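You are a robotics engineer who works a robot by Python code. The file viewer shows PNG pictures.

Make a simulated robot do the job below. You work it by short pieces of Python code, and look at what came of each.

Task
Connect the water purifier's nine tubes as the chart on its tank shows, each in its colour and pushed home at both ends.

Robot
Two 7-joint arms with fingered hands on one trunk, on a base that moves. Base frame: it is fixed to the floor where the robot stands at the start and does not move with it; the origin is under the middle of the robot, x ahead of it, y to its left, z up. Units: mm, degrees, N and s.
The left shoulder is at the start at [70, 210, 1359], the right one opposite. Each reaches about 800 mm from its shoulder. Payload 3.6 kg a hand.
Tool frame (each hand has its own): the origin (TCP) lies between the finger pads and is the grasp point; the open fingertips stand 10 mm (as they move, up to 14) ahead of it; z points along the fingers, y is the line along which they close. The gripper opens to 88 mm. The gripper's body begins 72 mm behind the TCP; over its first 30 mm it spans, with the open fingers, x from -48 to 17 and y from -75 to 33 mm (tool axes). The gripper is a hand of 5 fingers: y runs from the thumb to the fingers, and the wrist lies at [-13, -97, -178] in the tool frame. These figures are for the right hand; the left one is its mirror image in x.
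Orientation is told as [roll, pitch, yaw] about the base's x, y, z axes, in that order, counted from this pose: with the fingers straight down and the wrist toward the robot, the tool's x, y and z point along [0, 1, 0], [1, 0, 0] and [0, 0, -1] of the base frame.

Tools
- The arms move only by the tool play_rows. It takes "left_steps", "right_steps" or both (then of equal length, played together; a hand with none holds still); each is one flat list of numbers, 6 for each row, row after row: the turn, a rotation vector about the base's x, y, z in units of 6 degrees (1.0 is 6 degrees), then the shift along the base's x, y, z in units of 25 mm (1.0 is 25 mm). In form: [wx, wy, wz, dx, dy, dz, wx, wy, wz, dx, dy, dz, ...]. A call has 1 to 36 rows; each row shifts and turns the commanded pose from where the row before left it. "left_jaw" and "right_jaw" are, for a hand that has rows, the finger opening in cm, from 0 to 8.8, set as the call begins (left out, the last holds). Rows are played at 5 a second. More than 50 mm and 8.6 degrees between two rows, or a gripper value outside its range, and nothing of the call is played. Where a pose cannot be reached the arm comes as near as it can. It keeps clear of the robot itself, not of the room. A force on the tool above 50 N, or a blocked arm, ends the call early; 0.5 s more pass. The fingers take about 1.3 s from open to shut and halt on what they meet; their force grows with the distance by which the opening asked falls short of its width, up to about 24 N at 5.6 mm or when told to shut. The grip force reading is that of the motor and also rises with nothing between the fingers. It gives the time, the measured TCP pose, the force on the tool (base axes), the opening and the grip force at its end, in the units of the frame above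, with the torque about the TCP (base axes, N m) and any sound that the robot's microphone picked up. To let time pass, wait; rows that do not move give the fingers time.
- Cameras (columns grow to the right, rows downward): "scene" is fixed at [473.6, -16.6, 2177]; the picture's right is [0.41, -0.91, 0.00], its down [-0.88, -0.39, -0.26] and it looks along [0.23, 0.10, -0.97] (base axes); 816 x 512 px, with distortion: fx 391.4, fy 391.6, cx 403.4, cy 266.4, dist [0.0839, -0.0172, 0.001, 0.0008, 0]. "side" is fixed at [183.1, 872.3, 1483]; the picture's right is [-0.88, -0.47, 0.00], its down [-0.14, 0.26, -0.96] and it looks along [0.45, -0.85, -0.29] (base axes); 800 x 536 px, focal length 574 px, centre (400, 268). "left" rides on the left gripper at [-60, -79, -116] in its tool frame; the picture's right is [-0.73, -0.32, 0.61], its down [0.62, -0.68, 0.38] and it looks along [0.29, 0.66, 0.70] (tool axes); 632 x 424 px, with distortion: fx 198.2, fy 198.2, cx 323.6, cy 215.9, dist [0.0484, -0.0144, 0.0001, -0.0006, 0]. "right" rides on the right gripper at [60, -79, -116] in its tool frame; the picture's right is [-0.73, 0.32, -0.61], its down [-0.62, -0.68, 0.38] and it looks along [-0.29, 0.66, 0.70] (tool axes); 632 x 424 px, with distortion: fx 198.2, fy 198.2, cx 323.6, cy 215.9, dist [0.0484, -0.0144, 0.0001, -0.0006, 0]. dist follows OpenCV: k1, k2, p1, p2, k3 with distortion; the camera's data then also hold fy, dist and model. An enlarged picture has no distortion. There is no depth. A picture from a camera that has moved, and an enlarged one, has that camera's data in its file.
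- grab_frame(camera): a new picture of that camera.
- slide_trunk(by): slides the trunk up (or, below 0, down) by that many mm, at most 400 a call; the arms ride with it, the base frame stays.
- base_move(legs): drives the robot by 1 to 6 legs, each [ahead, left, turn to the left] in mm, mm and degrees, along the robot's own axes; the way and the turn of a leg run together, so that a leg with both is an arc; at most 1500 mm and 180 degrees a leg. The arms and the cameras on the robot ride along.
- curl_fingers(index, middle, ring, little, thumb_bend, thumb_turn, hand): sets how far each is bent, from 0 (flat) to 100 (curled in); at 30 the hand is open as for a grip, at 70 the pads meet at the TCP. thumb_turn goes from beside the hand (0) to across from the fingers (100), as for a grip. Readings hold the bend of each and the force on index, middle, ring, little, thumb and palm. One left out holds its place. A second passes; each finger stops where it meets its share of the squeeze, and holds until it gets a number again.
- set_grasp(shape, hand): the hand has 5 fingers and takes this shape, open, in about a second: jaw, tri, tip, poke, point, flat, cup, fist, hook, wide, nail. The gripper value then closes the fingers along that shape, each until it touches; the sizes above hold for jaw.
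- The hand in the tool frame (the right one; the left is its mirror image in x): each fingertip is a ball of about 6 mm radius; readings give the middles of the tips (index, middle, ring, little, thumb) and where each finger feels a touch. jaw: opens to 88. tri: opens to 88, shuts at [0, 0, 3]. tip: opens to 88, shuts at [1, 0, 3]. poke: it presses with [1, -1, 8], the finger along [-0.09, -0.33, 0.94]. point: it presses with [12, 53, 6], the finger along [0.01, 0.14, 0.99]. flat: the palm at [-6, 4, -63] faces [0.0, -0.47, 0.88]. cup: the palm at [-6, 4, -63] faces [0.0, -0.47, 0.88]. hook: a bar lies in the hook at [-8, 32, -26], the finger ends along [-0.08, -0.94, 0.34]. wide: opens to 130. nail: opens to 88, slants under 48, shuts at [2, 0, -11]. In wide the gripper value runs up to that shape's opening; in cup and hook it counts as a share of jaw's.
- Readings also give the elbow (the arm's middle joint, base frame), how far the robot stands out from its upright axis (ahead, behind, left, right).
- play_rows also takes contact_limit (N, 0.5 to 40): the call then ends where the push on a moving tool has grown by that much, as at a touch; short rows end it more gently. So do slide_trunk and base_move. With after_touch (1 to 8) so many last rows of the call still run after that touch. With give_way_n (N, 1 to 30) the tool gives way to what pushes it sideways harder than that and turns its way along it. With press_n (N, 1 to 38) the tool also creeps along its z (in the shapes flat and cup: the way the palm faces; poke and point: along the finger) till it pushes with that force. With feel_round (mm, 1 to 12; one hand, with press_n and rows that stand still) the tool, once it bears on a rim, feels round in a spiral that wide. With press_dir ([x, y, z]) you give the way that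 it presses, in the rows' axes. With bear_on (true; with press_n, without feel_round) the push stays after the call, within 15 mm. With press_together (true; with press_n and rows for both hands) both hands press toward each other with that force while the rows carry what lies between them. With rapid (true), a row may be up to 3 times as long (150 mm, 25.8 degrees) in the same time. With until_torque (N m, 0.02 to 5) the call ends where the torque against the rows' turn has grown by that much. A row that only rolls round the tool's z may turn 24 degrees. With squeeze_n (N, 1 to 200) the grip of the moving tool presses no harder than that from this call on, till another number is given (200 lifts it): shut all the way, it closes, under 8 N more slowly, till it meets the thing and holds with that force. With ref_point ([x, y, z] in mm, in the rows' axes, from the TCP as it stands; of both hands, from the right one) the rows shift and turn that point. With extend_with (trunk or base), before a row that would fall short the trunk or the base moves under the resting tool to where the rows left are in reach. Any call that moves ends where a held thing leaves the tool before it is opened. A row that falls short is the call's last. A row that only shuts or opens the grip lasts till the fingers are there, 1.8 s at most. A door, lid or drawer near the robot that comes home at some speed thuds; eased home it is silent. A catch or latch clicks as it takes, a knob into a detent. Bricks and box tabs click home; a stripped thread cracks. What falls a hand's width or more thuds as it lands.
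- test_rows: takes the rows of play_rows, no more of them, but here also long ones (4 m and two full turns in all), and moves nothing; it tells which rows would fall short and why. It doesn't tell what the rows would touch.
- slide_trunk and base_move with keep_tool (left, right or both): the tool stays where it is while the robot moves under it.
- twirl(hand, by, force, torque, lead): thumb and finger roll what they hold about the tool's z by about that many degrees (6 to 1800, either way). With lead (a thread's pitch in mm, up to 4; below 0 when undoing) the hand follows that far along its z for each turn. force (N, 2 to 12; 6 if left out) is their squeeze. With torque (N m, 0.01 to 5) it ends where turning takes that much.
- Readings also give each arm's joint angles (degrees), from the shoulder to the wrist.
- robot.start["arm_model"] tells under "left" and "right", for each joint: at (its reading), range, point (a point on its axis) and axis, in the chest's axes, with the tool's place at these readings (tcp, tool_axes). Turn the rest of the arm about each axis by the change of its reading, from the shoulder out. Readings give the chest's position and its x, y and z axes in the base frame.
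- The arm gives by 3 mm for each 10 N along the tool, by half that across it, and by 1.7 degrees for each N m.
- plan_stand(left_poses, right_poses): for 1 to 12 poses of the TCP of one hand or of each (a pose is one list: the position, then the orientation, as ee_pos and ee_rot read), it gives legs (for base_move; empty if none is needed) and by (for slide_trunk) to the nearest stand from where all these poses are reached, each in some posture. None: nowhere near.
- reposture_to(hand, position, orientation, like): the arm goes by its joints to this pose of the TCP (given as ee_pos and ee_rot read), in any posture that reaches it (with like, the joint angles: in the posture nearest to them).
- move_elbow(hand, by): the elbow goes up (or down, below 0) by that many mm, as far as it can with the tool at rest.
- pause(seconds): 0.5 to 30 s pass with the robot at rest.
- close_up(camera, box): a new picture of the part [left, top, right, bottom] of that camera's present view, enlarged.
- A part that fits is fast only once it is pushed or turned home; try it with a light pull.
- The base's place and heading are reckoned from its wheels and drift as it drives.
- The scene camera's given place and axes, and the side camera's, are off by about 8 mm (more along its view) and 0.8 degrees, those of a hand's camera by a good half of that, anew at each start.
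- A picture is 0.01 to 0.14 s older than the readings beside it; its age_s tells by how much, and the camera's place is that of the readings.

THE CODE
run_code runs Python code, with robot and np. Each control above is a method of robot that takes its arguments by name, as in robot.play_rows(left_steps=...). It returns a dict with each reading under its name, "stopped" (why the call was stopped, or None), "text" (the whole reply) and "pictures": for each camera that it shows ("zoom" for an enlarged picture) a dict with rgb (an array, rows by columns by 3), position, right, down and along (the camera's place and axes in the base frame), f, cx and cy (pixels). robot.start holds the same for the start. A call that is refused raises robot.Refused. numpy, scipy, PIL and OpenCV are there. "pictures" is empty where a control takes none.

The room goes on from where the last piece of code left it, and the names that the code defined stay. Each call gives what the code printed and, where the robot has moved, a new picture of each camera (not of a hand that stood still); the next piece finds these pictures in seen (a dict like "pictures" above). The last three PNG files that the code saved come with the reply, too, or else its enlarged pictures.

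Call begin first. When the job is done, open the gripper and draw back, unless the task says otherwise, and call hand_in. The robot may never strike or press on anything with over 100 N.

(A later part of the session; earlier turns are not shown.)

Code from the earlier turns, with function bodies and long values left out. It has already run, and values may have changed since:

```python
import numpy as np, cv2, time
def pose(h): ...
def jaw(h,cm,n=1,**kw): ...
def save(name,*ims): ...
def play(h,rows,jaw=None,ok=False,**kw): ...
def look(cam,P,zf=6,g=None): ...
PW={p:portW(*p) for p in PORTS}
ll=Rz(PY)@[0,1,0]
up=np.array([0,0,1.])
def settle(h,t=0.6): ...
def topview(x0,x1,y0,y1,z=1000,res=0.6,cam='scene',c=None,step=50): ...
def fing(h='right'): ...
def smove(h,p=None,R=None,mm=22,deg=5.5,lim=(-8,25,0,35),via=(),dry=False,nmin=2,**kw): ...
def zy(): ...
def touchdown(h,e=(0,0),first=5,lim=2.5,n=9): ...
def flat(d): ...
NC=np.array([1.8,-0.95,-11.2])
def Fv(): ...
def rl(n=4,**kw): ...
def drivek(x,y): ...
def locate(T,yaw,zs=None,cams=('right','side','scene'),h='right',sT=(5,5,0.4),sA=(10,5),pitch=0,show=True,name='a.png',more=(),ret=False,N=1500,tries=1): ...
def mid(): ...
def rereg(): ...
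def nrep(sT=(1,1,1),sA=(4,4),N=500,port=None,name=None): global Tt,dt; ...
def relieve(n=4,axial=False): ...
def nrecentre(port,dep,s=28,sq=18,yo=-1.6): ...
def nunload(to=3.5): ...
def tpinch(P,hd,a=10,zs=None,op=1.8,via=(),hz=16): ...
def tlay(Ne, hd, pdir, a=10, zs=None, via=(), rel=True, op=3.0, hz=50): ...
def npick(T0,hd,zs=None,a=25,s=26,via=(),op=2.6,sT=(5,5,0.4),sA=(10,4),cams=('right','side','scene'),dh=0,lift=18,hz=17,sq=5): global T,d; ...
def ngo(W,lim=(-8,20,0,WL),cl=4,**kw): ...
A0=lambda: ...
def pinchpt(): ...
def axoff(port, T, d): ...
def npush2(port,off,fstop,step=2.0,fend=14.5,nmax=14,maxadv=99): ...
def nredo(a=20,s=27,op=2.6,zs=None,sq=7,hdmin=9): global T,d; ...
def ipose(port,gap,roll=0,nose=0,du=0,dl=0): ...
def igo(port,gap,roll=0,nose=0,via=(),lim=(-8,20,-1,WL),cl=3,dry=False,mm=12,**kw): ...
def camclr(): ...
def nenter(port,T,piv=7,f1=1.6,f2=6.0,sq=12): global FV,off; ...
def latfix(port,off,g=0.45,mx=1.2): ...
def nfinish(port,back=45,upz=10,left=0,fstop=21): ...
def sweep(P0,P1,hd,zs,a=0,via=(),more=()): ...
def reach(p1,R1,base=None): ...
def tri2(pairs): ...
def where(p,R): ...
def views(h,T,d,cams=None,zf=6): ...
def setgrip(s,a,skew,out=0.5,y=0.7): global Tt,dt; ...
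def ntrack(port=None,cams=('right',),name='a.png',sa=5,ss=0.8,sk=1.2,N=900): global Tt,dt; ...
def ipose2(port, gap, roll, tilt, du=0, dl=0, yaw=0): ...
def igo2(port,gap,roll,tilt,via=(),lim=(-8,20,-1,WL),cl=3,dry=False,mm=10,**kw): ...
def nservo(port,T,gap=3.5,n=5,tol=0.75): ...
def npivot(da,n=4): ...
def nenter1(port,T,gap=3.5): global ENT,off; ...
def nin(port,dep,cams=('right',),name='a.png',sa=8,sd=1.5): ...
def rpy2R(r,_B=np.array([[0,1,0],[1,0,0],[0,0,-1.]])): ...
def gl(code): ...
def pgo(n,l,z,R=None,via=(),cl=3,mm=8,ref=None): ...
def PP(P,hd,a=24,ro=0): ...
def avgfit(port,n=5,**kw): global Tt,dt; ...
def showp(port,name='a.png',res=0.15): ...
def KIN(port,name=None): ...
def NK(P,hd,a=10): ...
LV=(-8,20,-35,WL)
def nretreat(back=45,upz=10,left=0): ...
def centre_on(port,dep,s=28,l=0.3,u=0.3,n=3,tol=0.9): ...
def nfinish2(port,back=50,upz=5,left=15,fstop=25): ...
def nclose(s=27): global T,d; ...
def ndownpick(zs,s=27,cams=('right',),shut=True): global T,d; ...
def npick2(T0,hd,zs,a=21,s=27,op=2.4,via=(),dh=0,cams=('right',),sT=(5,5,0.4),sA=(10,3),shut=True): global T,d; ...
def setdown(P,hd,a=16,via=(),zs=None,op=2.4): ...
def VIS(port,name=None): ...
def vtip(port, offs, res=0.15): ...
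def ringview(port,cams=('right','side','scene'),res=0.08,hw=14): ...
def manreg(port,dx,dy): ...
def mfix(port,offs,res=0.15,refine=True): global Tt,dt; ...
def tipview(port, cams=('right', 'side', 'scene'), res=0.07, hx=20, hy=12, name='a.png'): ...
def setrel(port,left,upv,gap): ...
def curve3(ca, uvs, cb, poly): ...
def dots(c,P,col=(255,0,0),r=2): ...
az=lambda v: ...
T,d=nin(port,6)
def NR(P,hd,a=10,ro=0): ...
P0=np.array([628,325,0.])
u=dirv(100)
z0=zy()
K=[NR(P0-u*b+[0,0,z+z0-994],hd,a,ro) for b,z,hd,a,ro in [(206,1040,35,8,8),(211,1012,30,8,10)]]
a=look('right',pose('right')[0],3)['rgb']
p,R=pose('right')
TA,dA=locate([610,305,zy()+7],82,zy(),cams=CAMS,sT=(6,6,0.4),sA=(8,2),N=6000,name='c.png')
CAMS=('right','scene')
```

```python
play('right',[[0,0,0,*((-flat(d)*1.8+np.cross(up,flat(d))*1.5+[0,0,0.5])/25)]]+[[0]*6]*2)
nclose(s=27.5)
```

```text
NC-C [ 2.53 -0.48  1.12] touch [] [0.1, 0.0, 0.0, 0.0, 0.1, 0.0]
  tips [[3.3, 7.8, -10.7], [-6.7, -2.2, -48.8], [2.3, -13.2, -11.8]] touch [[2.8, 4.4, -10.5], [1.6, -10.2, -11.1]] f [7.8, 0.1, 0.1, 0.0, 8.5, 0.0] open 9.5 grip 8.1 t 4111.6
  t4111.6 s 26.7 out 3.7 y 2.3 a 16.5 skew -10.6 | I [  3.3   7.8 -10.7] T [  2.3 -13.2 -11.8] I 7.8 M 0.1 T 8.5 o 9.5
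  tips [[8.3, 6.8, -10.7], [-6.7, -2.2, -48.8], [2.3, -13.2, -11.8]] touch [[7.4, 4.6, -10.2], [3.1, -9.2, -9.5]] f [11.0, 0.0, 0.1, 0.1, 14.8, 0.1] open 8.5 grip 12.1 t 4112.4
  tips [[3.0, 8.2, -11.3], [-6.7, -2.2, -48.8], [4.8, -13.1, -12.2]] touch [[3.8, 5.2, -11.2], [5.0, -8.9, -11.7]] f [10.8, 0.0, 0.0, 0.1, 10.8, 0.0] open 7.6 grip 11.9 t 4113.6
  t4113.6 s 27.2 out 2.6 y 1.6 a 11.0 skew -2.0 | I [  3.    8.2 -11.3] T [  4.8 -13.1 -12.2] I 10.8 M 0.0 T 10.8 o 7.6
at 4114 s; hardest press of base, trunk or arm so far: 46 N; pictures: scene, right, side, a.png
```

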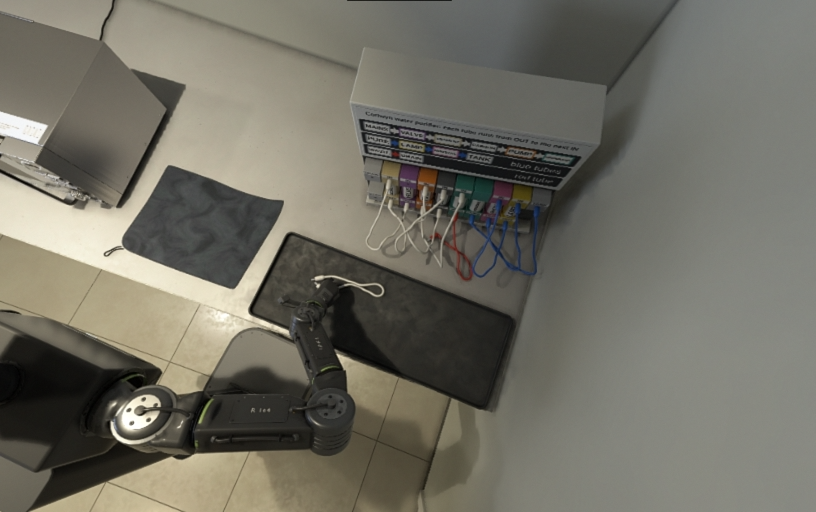

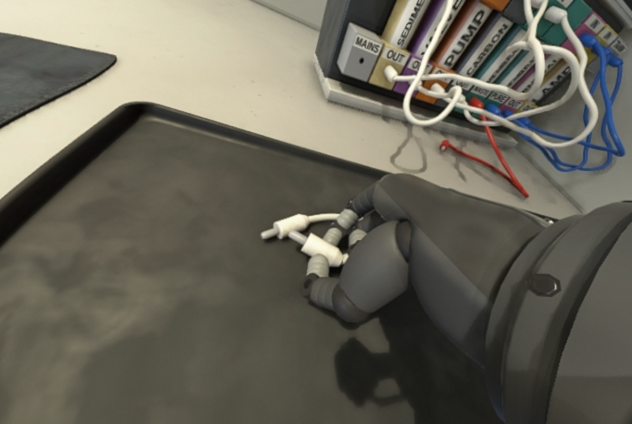

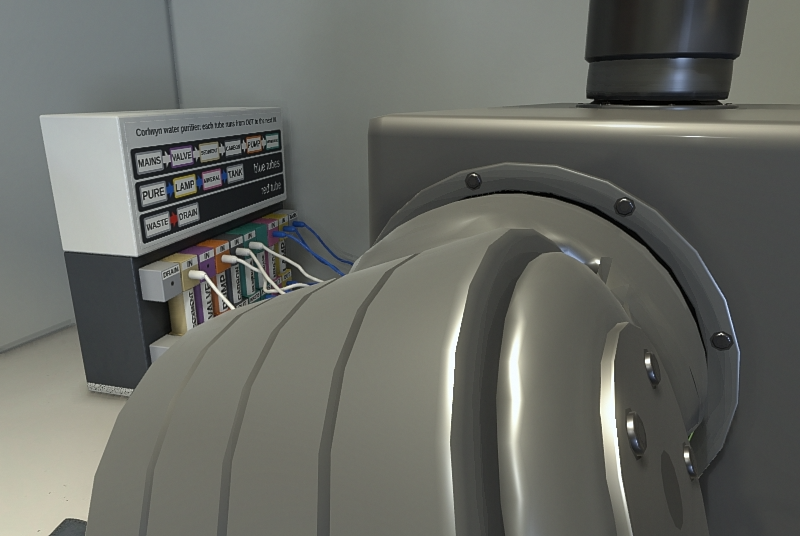

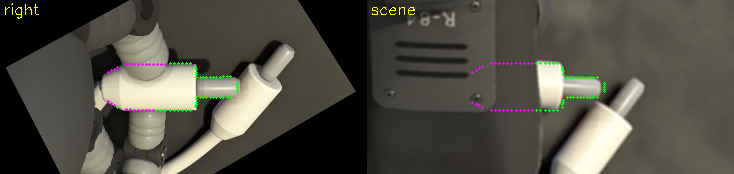

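```python
K=[PP([595,290,1050],72,20),PP([660,320,1085],55,18),PP([760,345,1090],35,16)]
smove('right',*K[-1],via=K[:-1],mm=10,deg=3,contact_limit=3,ok=True,lim=LV); settle('right',0.5); fing(); print(Fv())
T,d=nrep((1.5,1.5,1.5),(6,5),1200,name='a.png'); save('b.png',topview(560,940,80,450,z=zy()+7,res=0.55))
```

```text
tips [[3.2, 7.9, -10.1], [-6.7, -2.2, -48.8], [2.7, -12.8, -11.9]] touch [[3.4, 5.3, -10.6], [3.1, -8.6, -10.8]] f [10.6, 0.0, 0.0, 0.0, 10.6, 0.0] open 7.0 grip 12.0 t 4123.4
[-0.36 -0.09 -0.17]
  t4123.4 s 27.9 out -0.6 y 0.3 a 28.0 skew 1.9 | I [  3.2   7.9 -10.1] T [  2.7 -12.8 -11.9] I 10.6 M 0.0 T 10.6 o 7.0
at 4123 s; hardest press of base, trunk or arm so far: 46 N; pictures: scene, right, side, a.png, b.png
```

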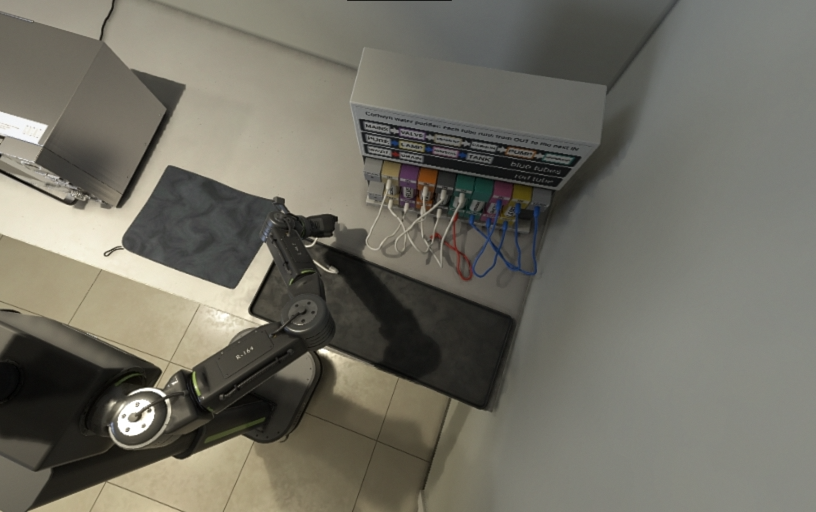

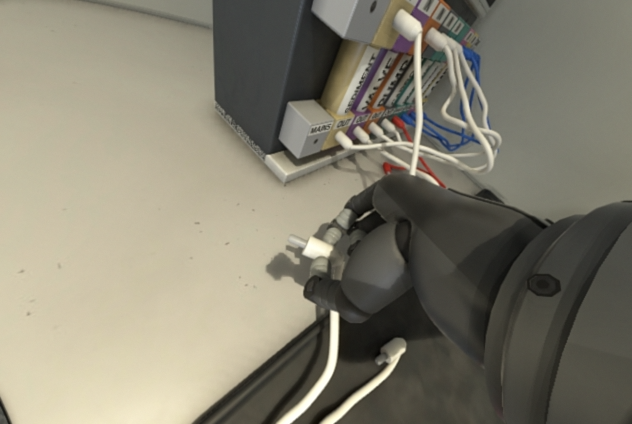

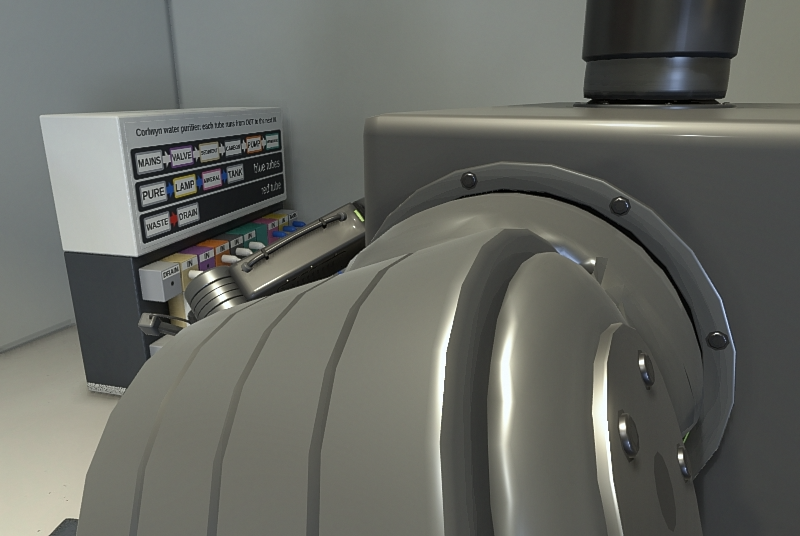

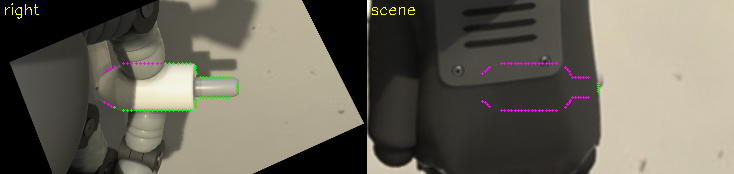

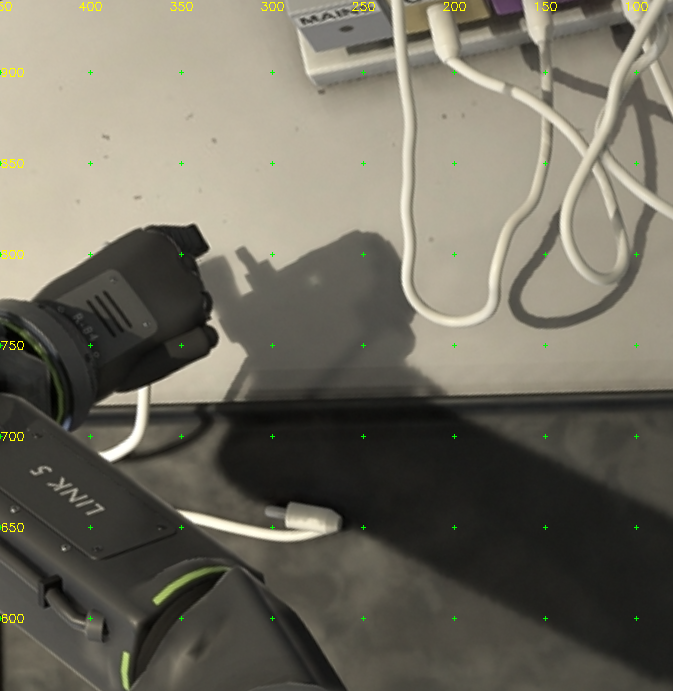

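```python
port=('B',0)
drivek(224,565); rereg()
for ro in (0,10): print(reach(*ipose2(port,3,ro,22)),reach(*ipose2(port,-13,ro,22)),where(*ipose2(port,-13,ro,22)))
igo2(port,38,0,24,via=[PP([810,290,1085],22,20)],lim=LV); fing(); print(Fv())
rl(); T,d=nrep((1.5,1.5,1.5),(8,5),2000,name='a.png',port=port); save('b.png',topview(560,940,130,500,z=zy()+7,res=0.55))
```

```text
base [221.2, 561.6, -1.5]
right t 4125.6 p [756.4, 342.3, 1076.5] rot [15.8, -0.1, -55.2] F [0.7, 0.1, -0.6] M [0.0, 0.0, 0.02] open 7.0 grip 11.9 
   q [82.2, 44.3, -109.2, 108.2, 36.5, -80.9, 137.7] elbow [518.5, 153.7, 1356.2]
reloc: too few holes 1
reloc [('B0', 0.99)] change [-1.78 -0.39 -1.46  0.  ] rms 0.00
mg 20 q [88, 32, -125, 70, 52, -61, 145] E [554, 202, 1370] mg 21 q [86, 29, -124, 64, 55, -60, 142] E [560, 216, 1365] cam clr -13 col -1.68 up 130 | wrist clr 43 col -1.84 up 151 | base clr 28 col -1.02 up 97 | thumb clr 17 col -0.63 up 37
mg 25 q [86, 36, -118, 68, 59, -56, 137] E [542, 184, 1365] mg 26 q [85, 33, -118, 62, 62, -55, 134] E [551, 199, 1360] cam clr -13 col -1.21 up 142 | wrist clr 43 col -1.29 up 165 | base clr 28 col -0.66 up 105 | thumb clr 17 col -0.49 up 42
   cam clr 43 col -1.68 up 129 | wrist clr 100 col -1.84 up 147 | base clr 83 col -1.02 up 94 | thumb clr 69 col -0.63 up 36
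  tips [[3.2, 7.9, -10.1], [-6.7, -2.2, -48.8], [2.7, -12.8, -11.9]] touch [[3.1, 5.1, -10.5], [2.6, -8.3, -10.8]] f [11.0, 0.0, 0.0, 0.1, 11.0, 0.1] open 7.0 grip 11.8 t 4132.6
[-0.37  0.1   0.34]
reloc [('B0', 0.98)] change [ 0.11 -0.8   0.45  0.  ] rms 0.00
  t4132.6 s 27.1 out 1.1 y 2.5 a 18.6 skew -4.7 | I [  3.2   7.9 -10.1] T [  2.7 -12.8 -11.9] I 11.0 M 0.0 T 11.0 o 7.0
     gap 37.1 left 1.53 up 1.43 nose left 6.6 up 5.2
at 4133 s; hardest press of base, trunk or arm so far: 46 N; pictures: scene, right, left, side, a.png, b.png
```

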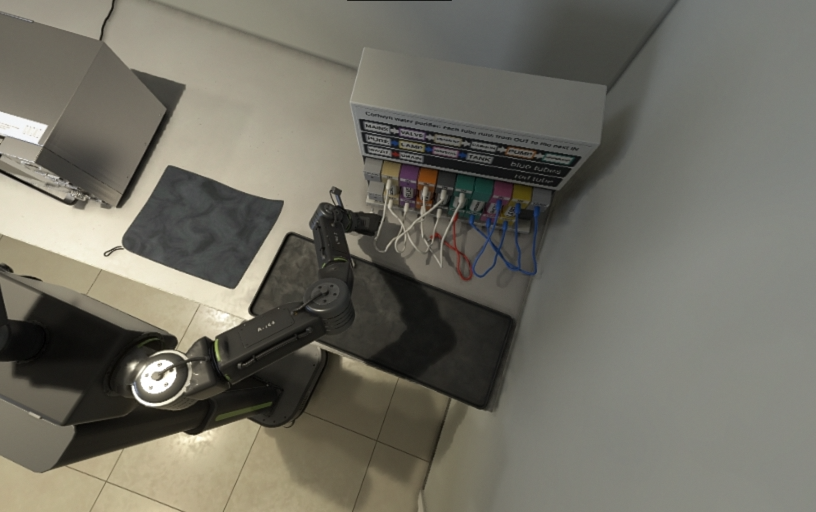

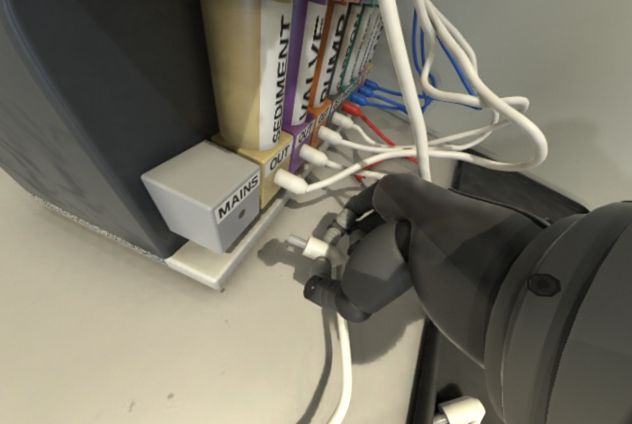

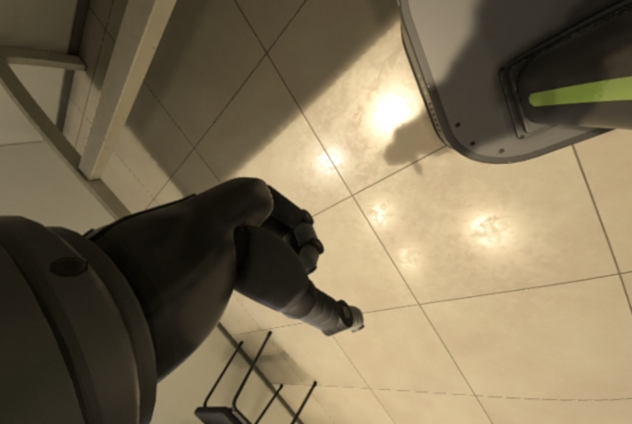

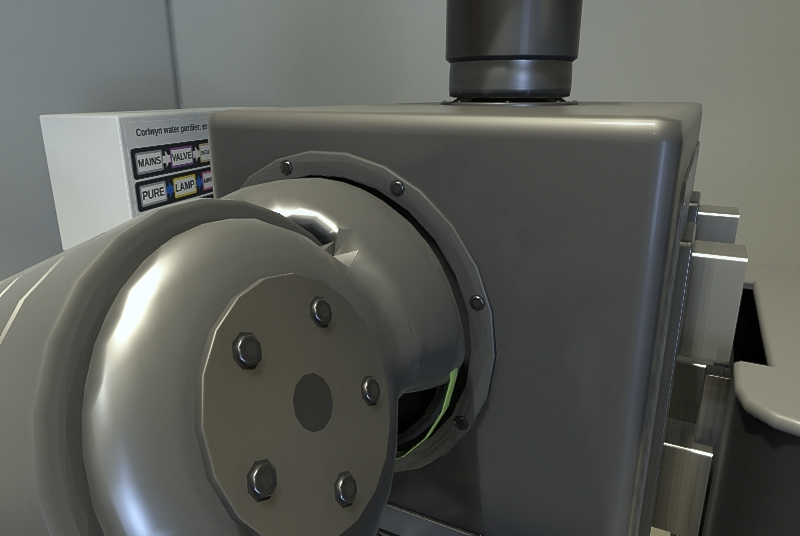

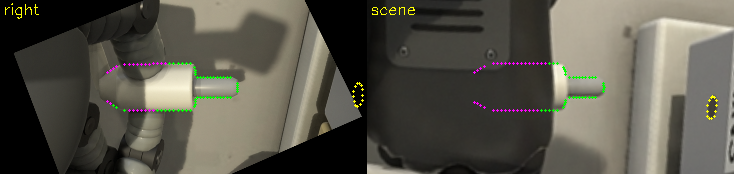

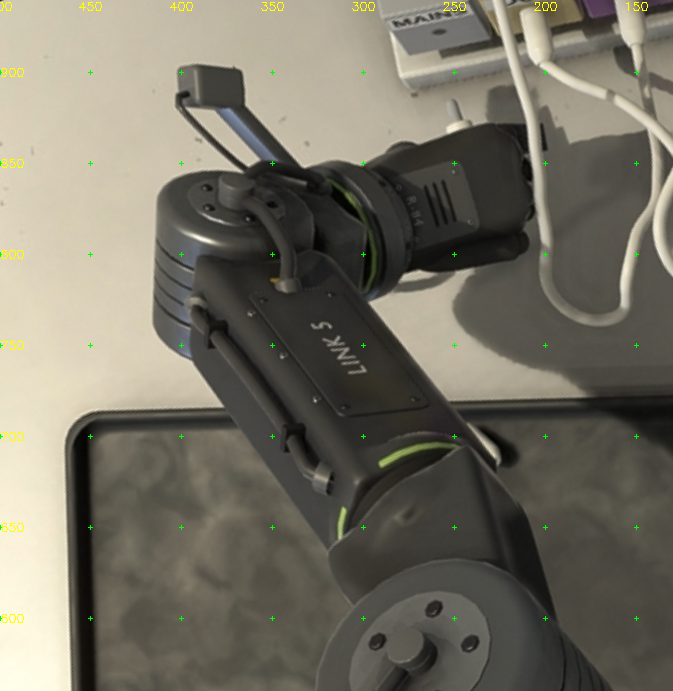

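```python
igo2(port,22,0,20,lim=LV,mm=7); rl(); T,d=avgfit(port,n=3)
igo2(port,9,0,21,lim=LV,mm=6); T,d=avgfit(port); tipview(port,cams=CAMS); fing()
```

```text
cam clr 8 col -1.69 up 127 | wrist clr 61 col -2.05 up 152 | base clr 53 col -1.18 up 98 | thumb clr 46 col -0.70 up 36
reloc: too few holes 0
  spread [0.55 1.33 2.17] Tt [29.87 -3.15 -1.51] a 17.4 skew -5.2 | gap 22.4 left 1.45 up 1.34 nose left 0.8 up 3.1
   cam clr -3 col -1.67 up 126 | wrist clr 51 col -2.06 up 149 | base clr 42 col -1.18 up 95 | thumb clr 35 col -0.69 up 34
  spread [0.01 0.01 0.01] Tt [29.09 -2.27  0.93] a 20.4 skew -3.6 | gap 7.6 left -0.76 up -2.77 nose left -1.8 up 0.4
  right: 1 mm left -> (0.2, -12.5) px, 1 mm up -> (0.3, 8.1) px, 1 mm in -> (14.2, 0.0) px
  scene: 1 mm left -> (-0.9, -14.0) px, 1 mm up -> (5.5, -2.3) px, 1 mm in -> (13.1, 0.0) px
  tips [[3.2, 7.9, -10.1], [-6.7, -2.2, -48.8], [1.2, -12.9, -12.2]] touch [[3.6, 4.9, -11.8], [3.5, -9.0, -11.6]] f [10.9, 0.1, 0.0, 0.1, 11.1, 0.0] open 7.0 grip 12.2 t 4136.8
at 4137 s; hardest press of base, trunk or arm so far: 46 N; pictures: scene, right, side, a.png
```

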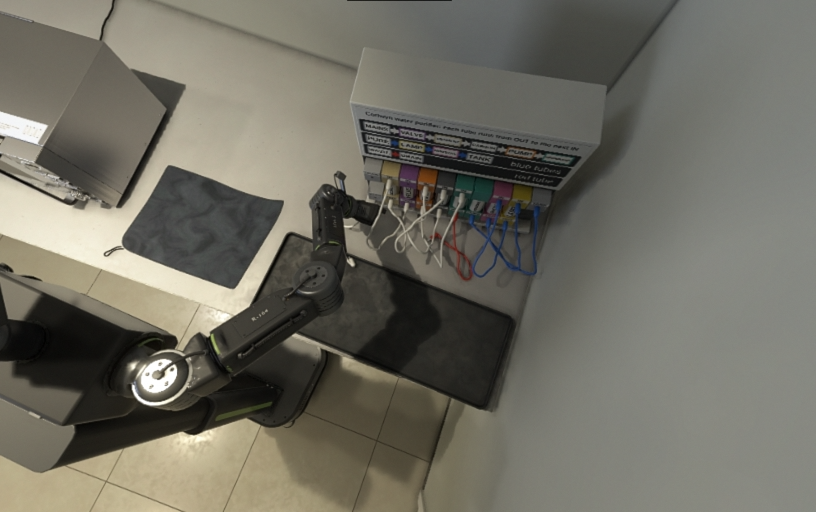

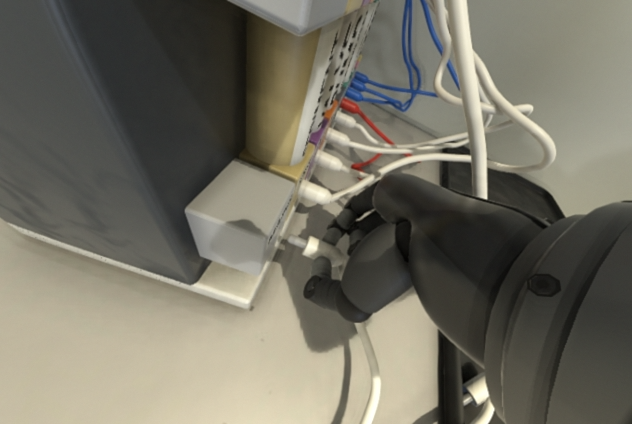

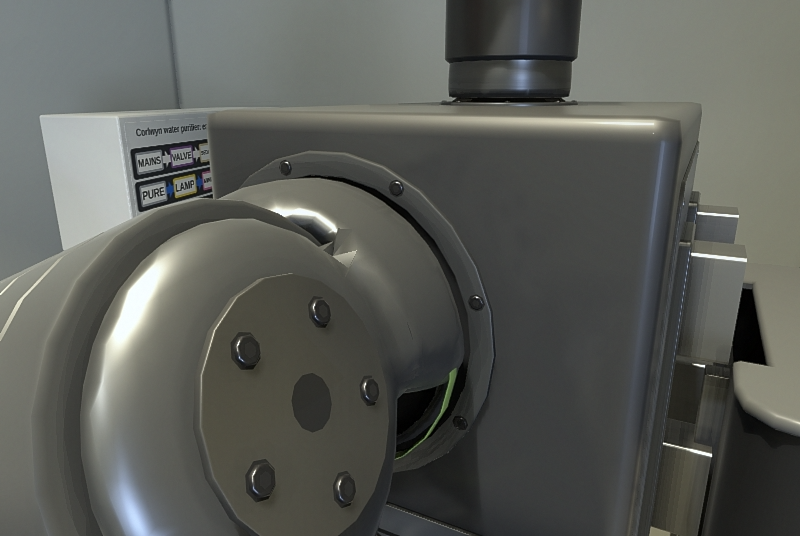

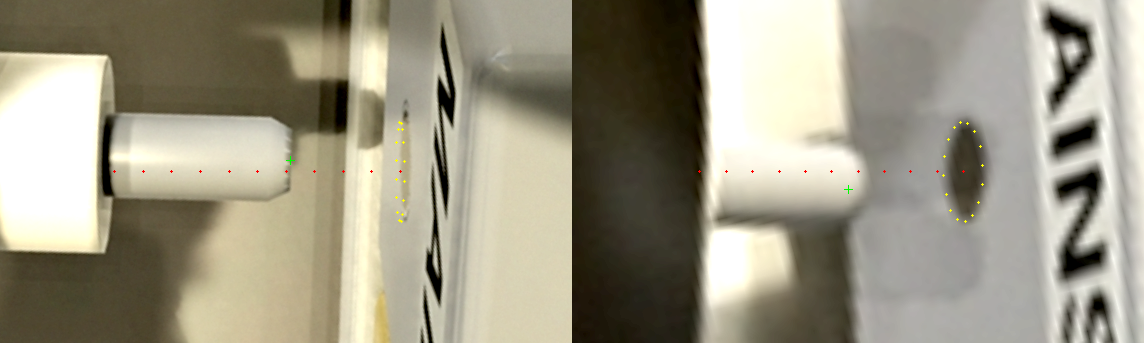

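```python
setrel(port,-0.7,-1.1,8.0); TRACK=KIN
T,d=KIN(port); T,d=nservo(port,T,3.2); tipview(port,cams=CAMS)
```

```text
  G shift [ 0.38  0.02 -1.67]
  kin gap 8.0 left -0.70 up -1.10 I 10.9 M 0.1 T 11.1 o 7.0
  kin gap 3.4 left -0.42 up -0.10 I 11.0 M 0.0 T 11.0 o 7.0
  right: 1 mm left -> (0.0, -12.6) px, 1 mm up -> (0.0, 7.9) px, 1 mm in -> (14.3, 0.0) px
  scene: 1 mm left -> (-0.9, -14.0) px, 1 mm up -> (5.5, -2.3) px, 1 mm in -> (13.1, 0.0) px
at 4138 s; hardest press of base, trunk or arm so far: 46 N; pictures: scene, right, side, a.png
```

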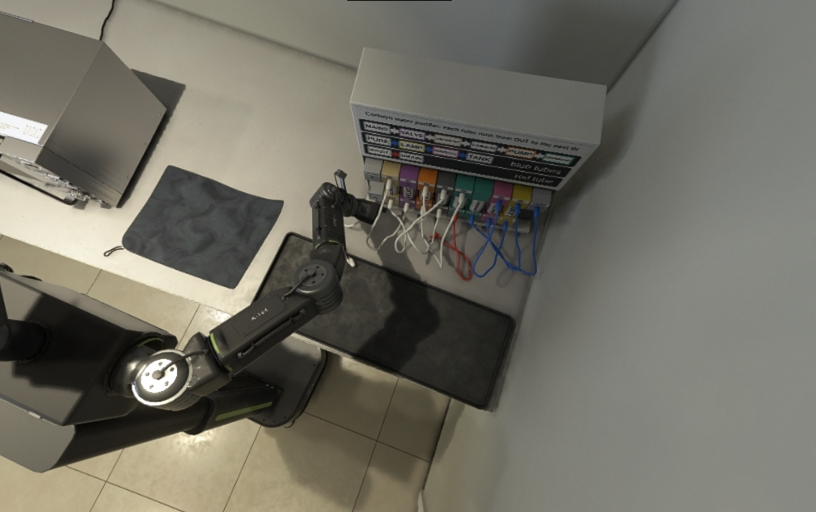

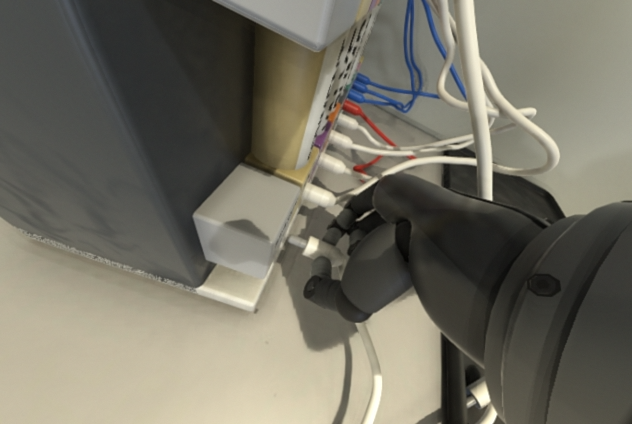

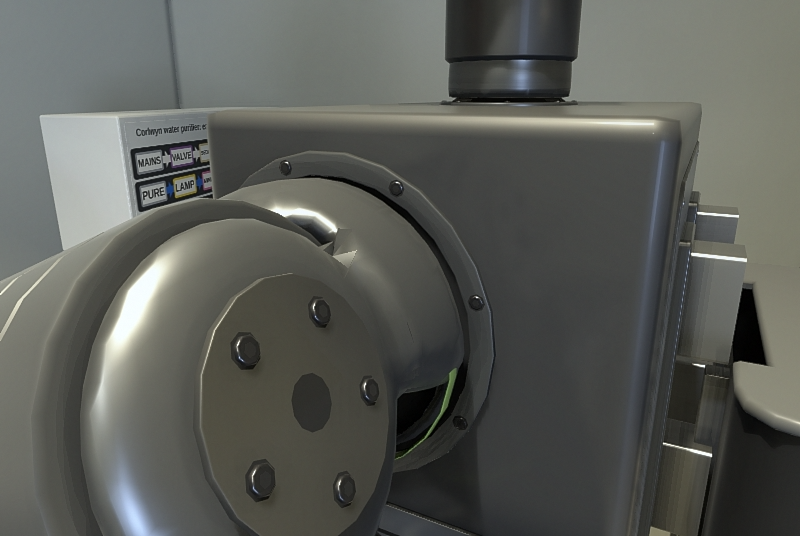

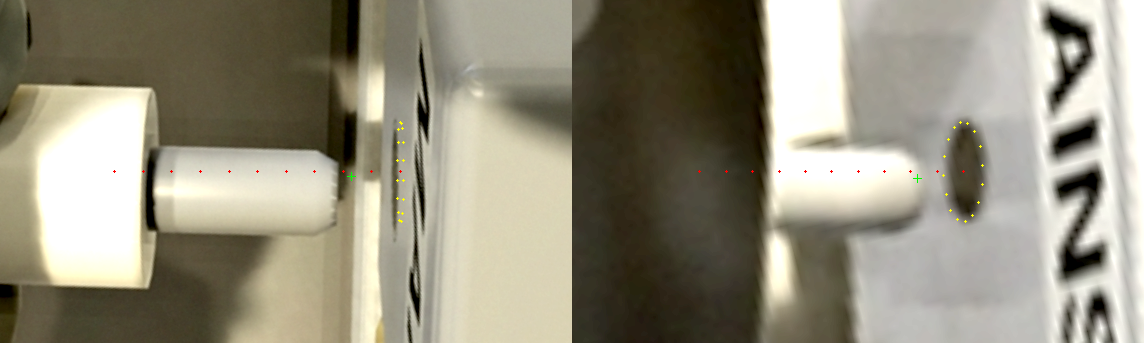

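```python
setrel(port,-1.2,-0.1,4.3)
T,d=KIN(port); T,d=nservo(port,T,3.2,tol=0.55); nenter1(port,T,3.2); fing()
tipview(port,cams=CAMS)
```

```text
G shift [0.68 0.94 0.  ]
  kin gap 4.3 left -1.20 up -0.10 I 11.0 M 0.0 T 11.0 o 7.0
  kin gap 3.7 left -0.96 up -1.60 I 11.0 M 0.1 T 10.9 o 7.0
  kin gap 1.5 left 0.42 up 0.30 I 11.0 M 0.0 T 11.0 o 7.0
  kin gap 3.6 left -0.32 up 0.70 I 10.9 M 0.0 T 10.9 o 7.0
  kin gap 3.5 left -0.34 up 0.70 I 10.9 M 0.0 T 11.0 o 7.0
  kin gap 3.4 left 0.05 up -0.20 I 11.1 M 0.1 T 11.0 o 7.0
  off [2.07 1.94] cur [3.   1.74] cam -8.8
  dep -0.2 (l0.5 u0.1) [-0.01 -0.03  0.02] I 11.0 M 0.1 T 11.0 o 7.0 cam -12.2
  dep -0.1 (l0.8 u-1.1) [-0.08 -0.06 -0.4 ] I 11.0 M 0.0 T 11.0 o 7.0 cam -12.2
  dep 1.7 (l-0.4 u0.6) [-0.51 -0.09 -0.05] I 11.0 M 0.0 T 11.1 o 7.1 cam -14.0
  dep 3.6 (l1.8 u-0.1) [-1.87 -0.54 -0.1 ] I 11.3 M 0.1 T 10.9 o 7.1 cam -15.7
  dep 3.7 (l0.8 u0.0) [-2.94 -0.08 -0.42] I 11.3 M 0.1 T 11.2 o 7.1 cam -15.7
  tips [[3.2, 7.9, -10.1], [-6.7, -2.2, -48.8], [1.2, -12.9, -12.2]] touch [[2.8, 4.6, -11.5], [1.8, -8.6, -11.4]] f [11.3, 0.1, 0.0, 0.0, 11.4, 0.0] open 7.1 grip 11.7 t 4150.0
  right: 1 mm left -> (-0.4, -12.6) px, 1 mm up -> (-0.6, 7.9) px, 1 mm in -> (14.3, 0.0) px
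  scene: 1 mm left -> (-0.9, -14.0) px, 1 mm up -> (5.5, -2.3) px, 1 mm in -> (13.1, 0.0) px
at 4150 s; hardest press of base, trunk or arm so far: 46 N; pictures: scene, right, side, a.png
```

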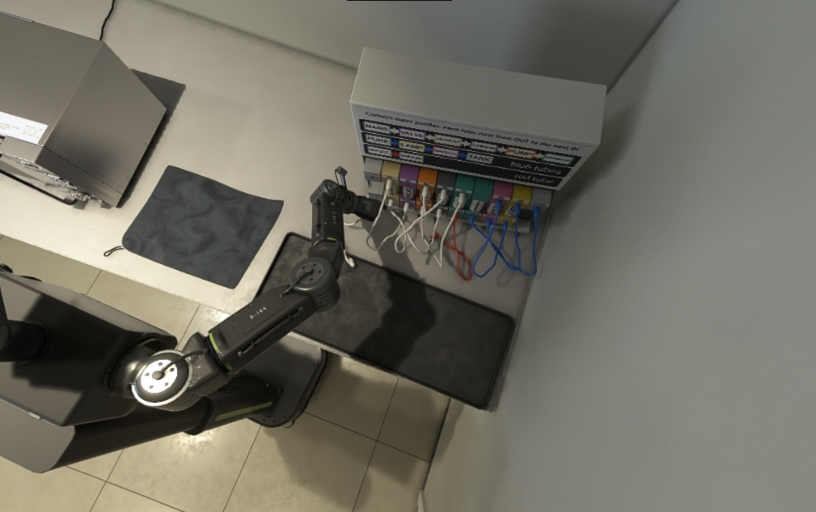

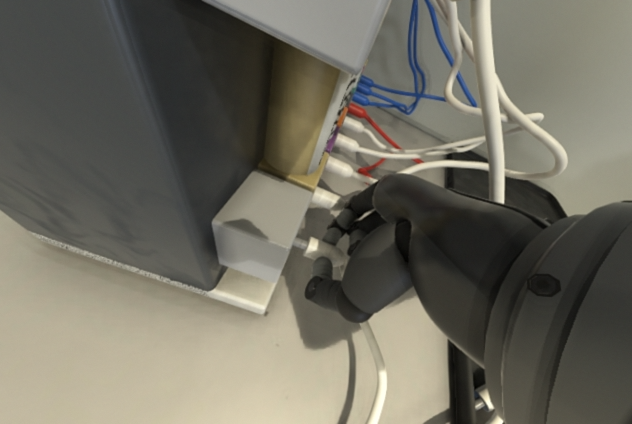

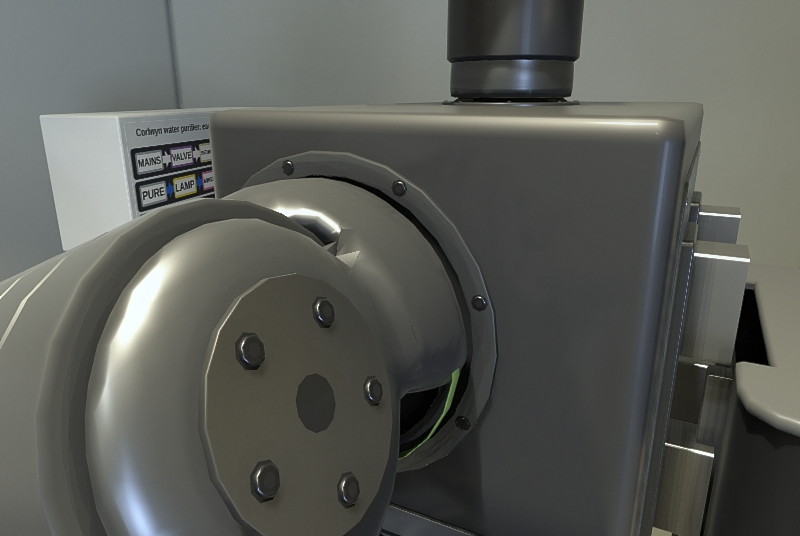

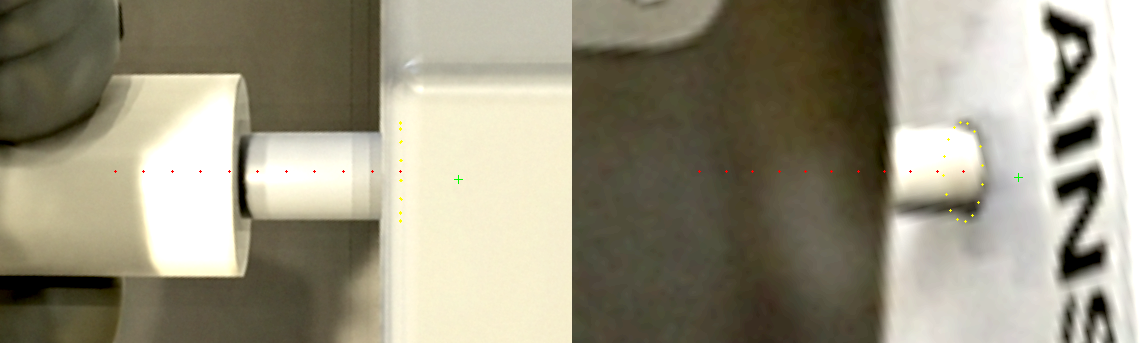

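```python
O=pinchpt()-PW[port]; off=np.array([O@ll-0.3,O[2]]); print(off)
res=npush2(port,off,6,step=1.6,maxadv=5)
play('right',[[0]*6]*4,squeeze_n=21); fing(); print(Fv())
T,d=nin(port,6)
```

```text
[2.23 2.04]
c1.6 n-23.8 (l-0.6 u0.3) Fn -3.5 Fl -0.0 Fu -0.5 I 11.3 M 0.0 T 11.4 o 7.1
c3.2 n-22.8 (l-1.3 u0.3) Fn -3.4 Fl -0.1 Fu -0.1 I 11.5 M 0.0 T 11.6 o 7.2
c4.8 n-22.2 (l0.7 u-0.3) Fn -5.1 Fl 0.3 Fu -0.0 I 11.5 M 0.1 T 12.0 o 7.8
c6.4 n-21.6 (l0.9 u0.2) Fn -6.6 Fl 0.0 Fu 0.0 I 11.8 M 0.0 T 11.8 o 7.8
force [11.8, 0.0, 0.0, 0.0, 11.8, 0.1]
  tips [[3.3, 8.1, -10.5], [-6.7, -2.2, -48.8], [2.3, -11.8, -12.8]] touch [[3.2, 5.3, -11.0], [1.6, -8.4, -10.8]] f [19.1, 0.1, 0.0, 0.1, 19.2, 0.0] open 7.4 grip 21.1 t 4154.7
[-6.27 -0.22 -0.39]
  depth 4.9 nose left -0.3 up -0.8 | pinch n -20.7 l 1.5 u 2.0 | off [2.12 1.51] [-6.27 -0.22 -0.39]
at 4155 s; hardest press of base, trunk or arm so far: 46 N; pictures: scene, right, side, a.png
```

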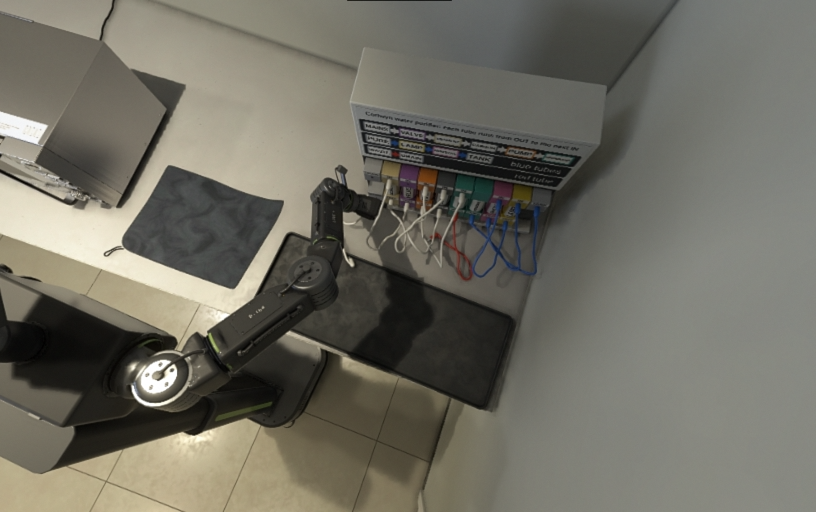

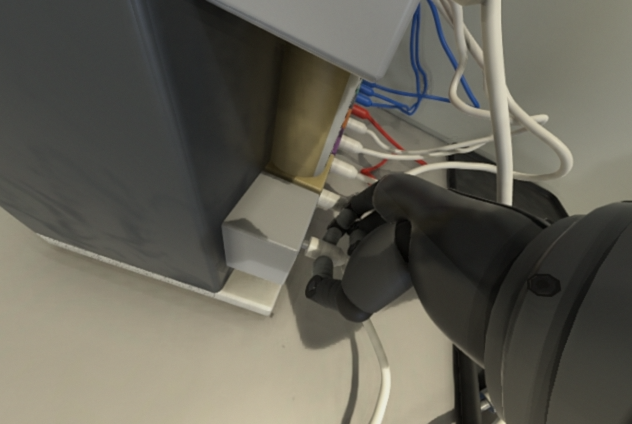

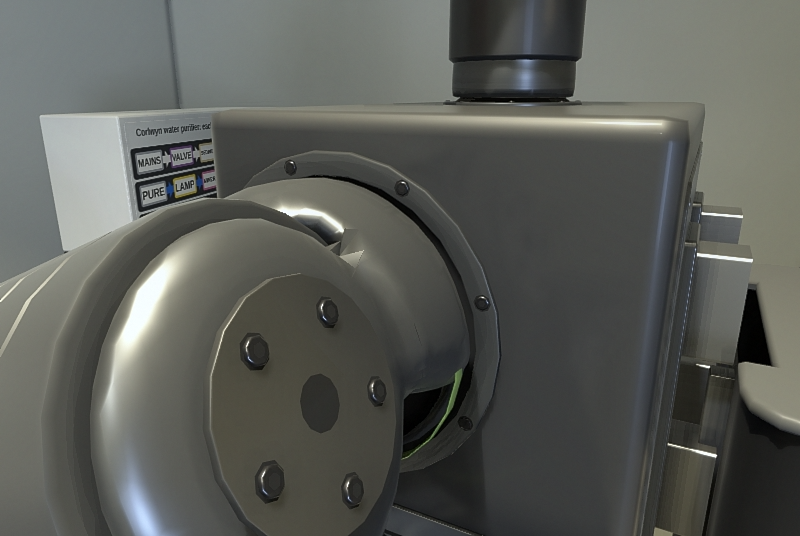

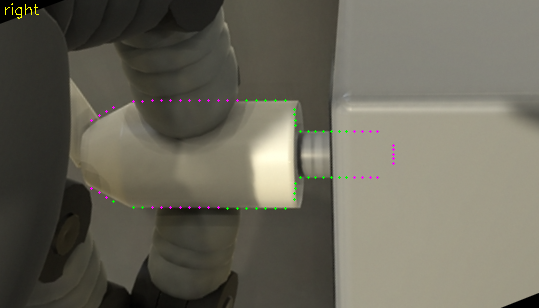

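```python
off=np.array([1.9,1.8])
print(nfinish2(port,back=45,upz=30,left=10))
```

```text
  >> heard: snap
c2.0 n-20.3 (l-1.0 u0.7) Fn -8.4 Fl -0.4 Fu -0.8 I 19.0 M 0.0 T 19.5 o 7.4
c4.0 n-19.4 (l-1.6 u0.6) Fn -10.0 Fl 0.2 Fu -0.0 I 19.0 M 0.1 T 19.7 o 7.3
c6.0 n-16.0 (l0.7 u0.2) Fn -10.1 Fl 0.3 Fu -0.5 I 19.1 M 0.0 T 19.6 o 7.4 SNAP
c8.0 n-14.7 (l0.2 u0.3) Fn -10.2 Fl -0.2 Fu -0.2 I 19.2 M 0.0 T 19.4 o 7.5
c10.0 n-14.8 (l0.1 u-0.4) Fn -13.5 Fl 0.7 Fu -0.7 I 19.0 M 0.0 T 20.2 o 7.5
c12.0 n-13.2 (l1.2 u0.6) Fn -16.7 Fl 1.3 Fu -1.4 I 18.9 M 0.0 T 20.6 o 7.9
home [18.9, 0.0, 0.1, 0.0, 20.6, 0.1]
  unloaded [-2.03 -0.71  1.25]
  tips [[2.0, 15.5, -10.7], [-6.8, -3.3, -39.9], [1.7, -17.0, -11.9]] touch [] f [0.0, 0.2, 0.0, 0.0, 0.1, 0.0] open 18.9 grip 0.1 t 4164.5
reloc [('T0', 0.97), ('T2', 0.87)] change [-1.56  0.62  3.58  0.01] rms 0.01
fit T [ 912.43  247.24 1061.19] d [ 0.98  0.18 -0.04] yaw 10.3 pitch -2.2 ['right 41/42/75', 'scene 31/31/71']
('B', 0) depth 13.24
home
at 4169 s; hardest press of base, trunk or arm so far: 46 N; pictures: scene, right, side, b.png, a.png
```

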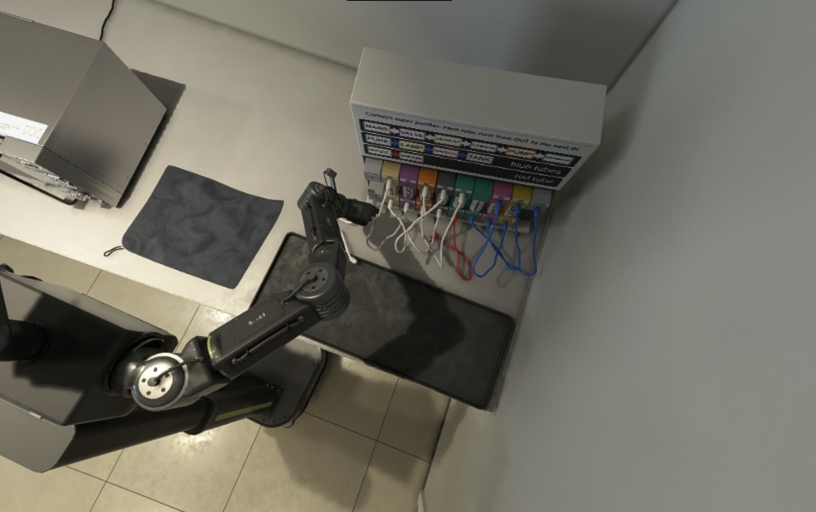

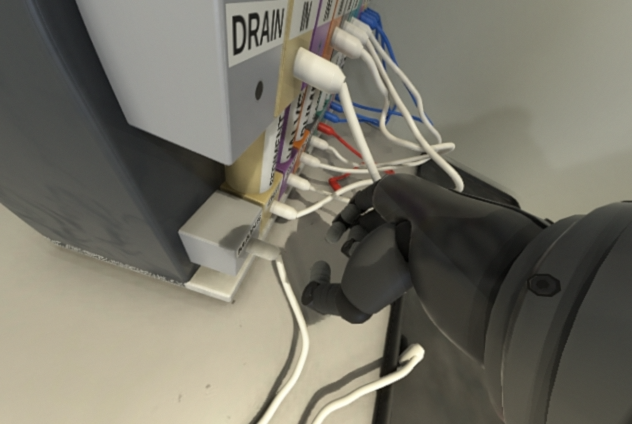

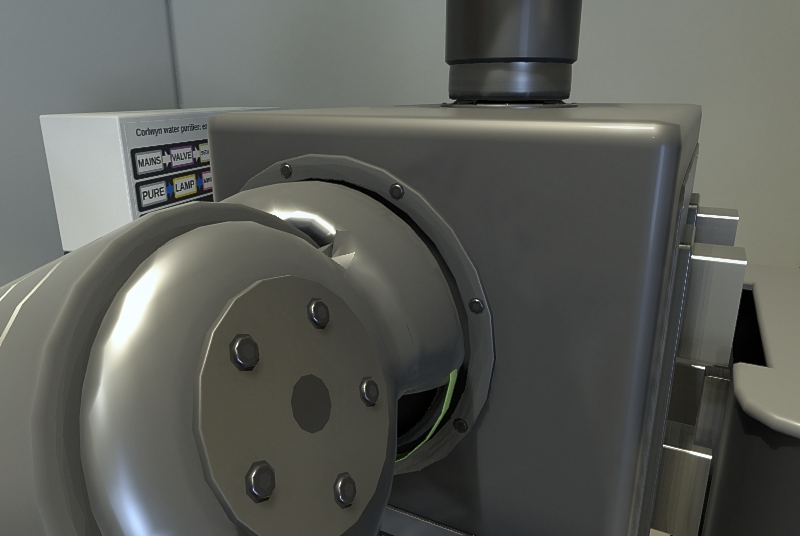

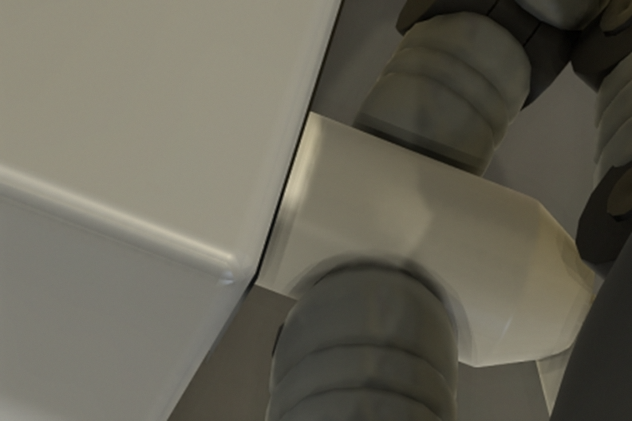

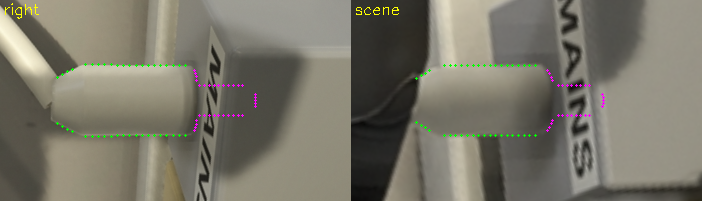

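```python
p,R=pose('right')
smove('right',*NK([640,190,1130],75,15),via=[(p+[-25,30,25],R),NK([720,280,1135],40,18)],contact_limit=3,ok=True,lim=LV); settle('right',0.5); rereg()
save('a.png',topview(620,940,150,500,z=zy()+7,res=0.45)); c1=look('right',[710,270,1005],3); save('b.png',c1)
```

```text
reloc [('T0', 0.98), ('T2', 0.95)] change [-0.69  0.81 -0.17  0.06] rms 0.01
reloc [('T0', 0.98), ('T2', 0.95)] change [-0.    0.02 -0.01  0.  ] rms 0.01
at 4181 s; hardest press of base, trunk or arm so far: 46 N; pictures: scene, right, side, a.png, b.png
```

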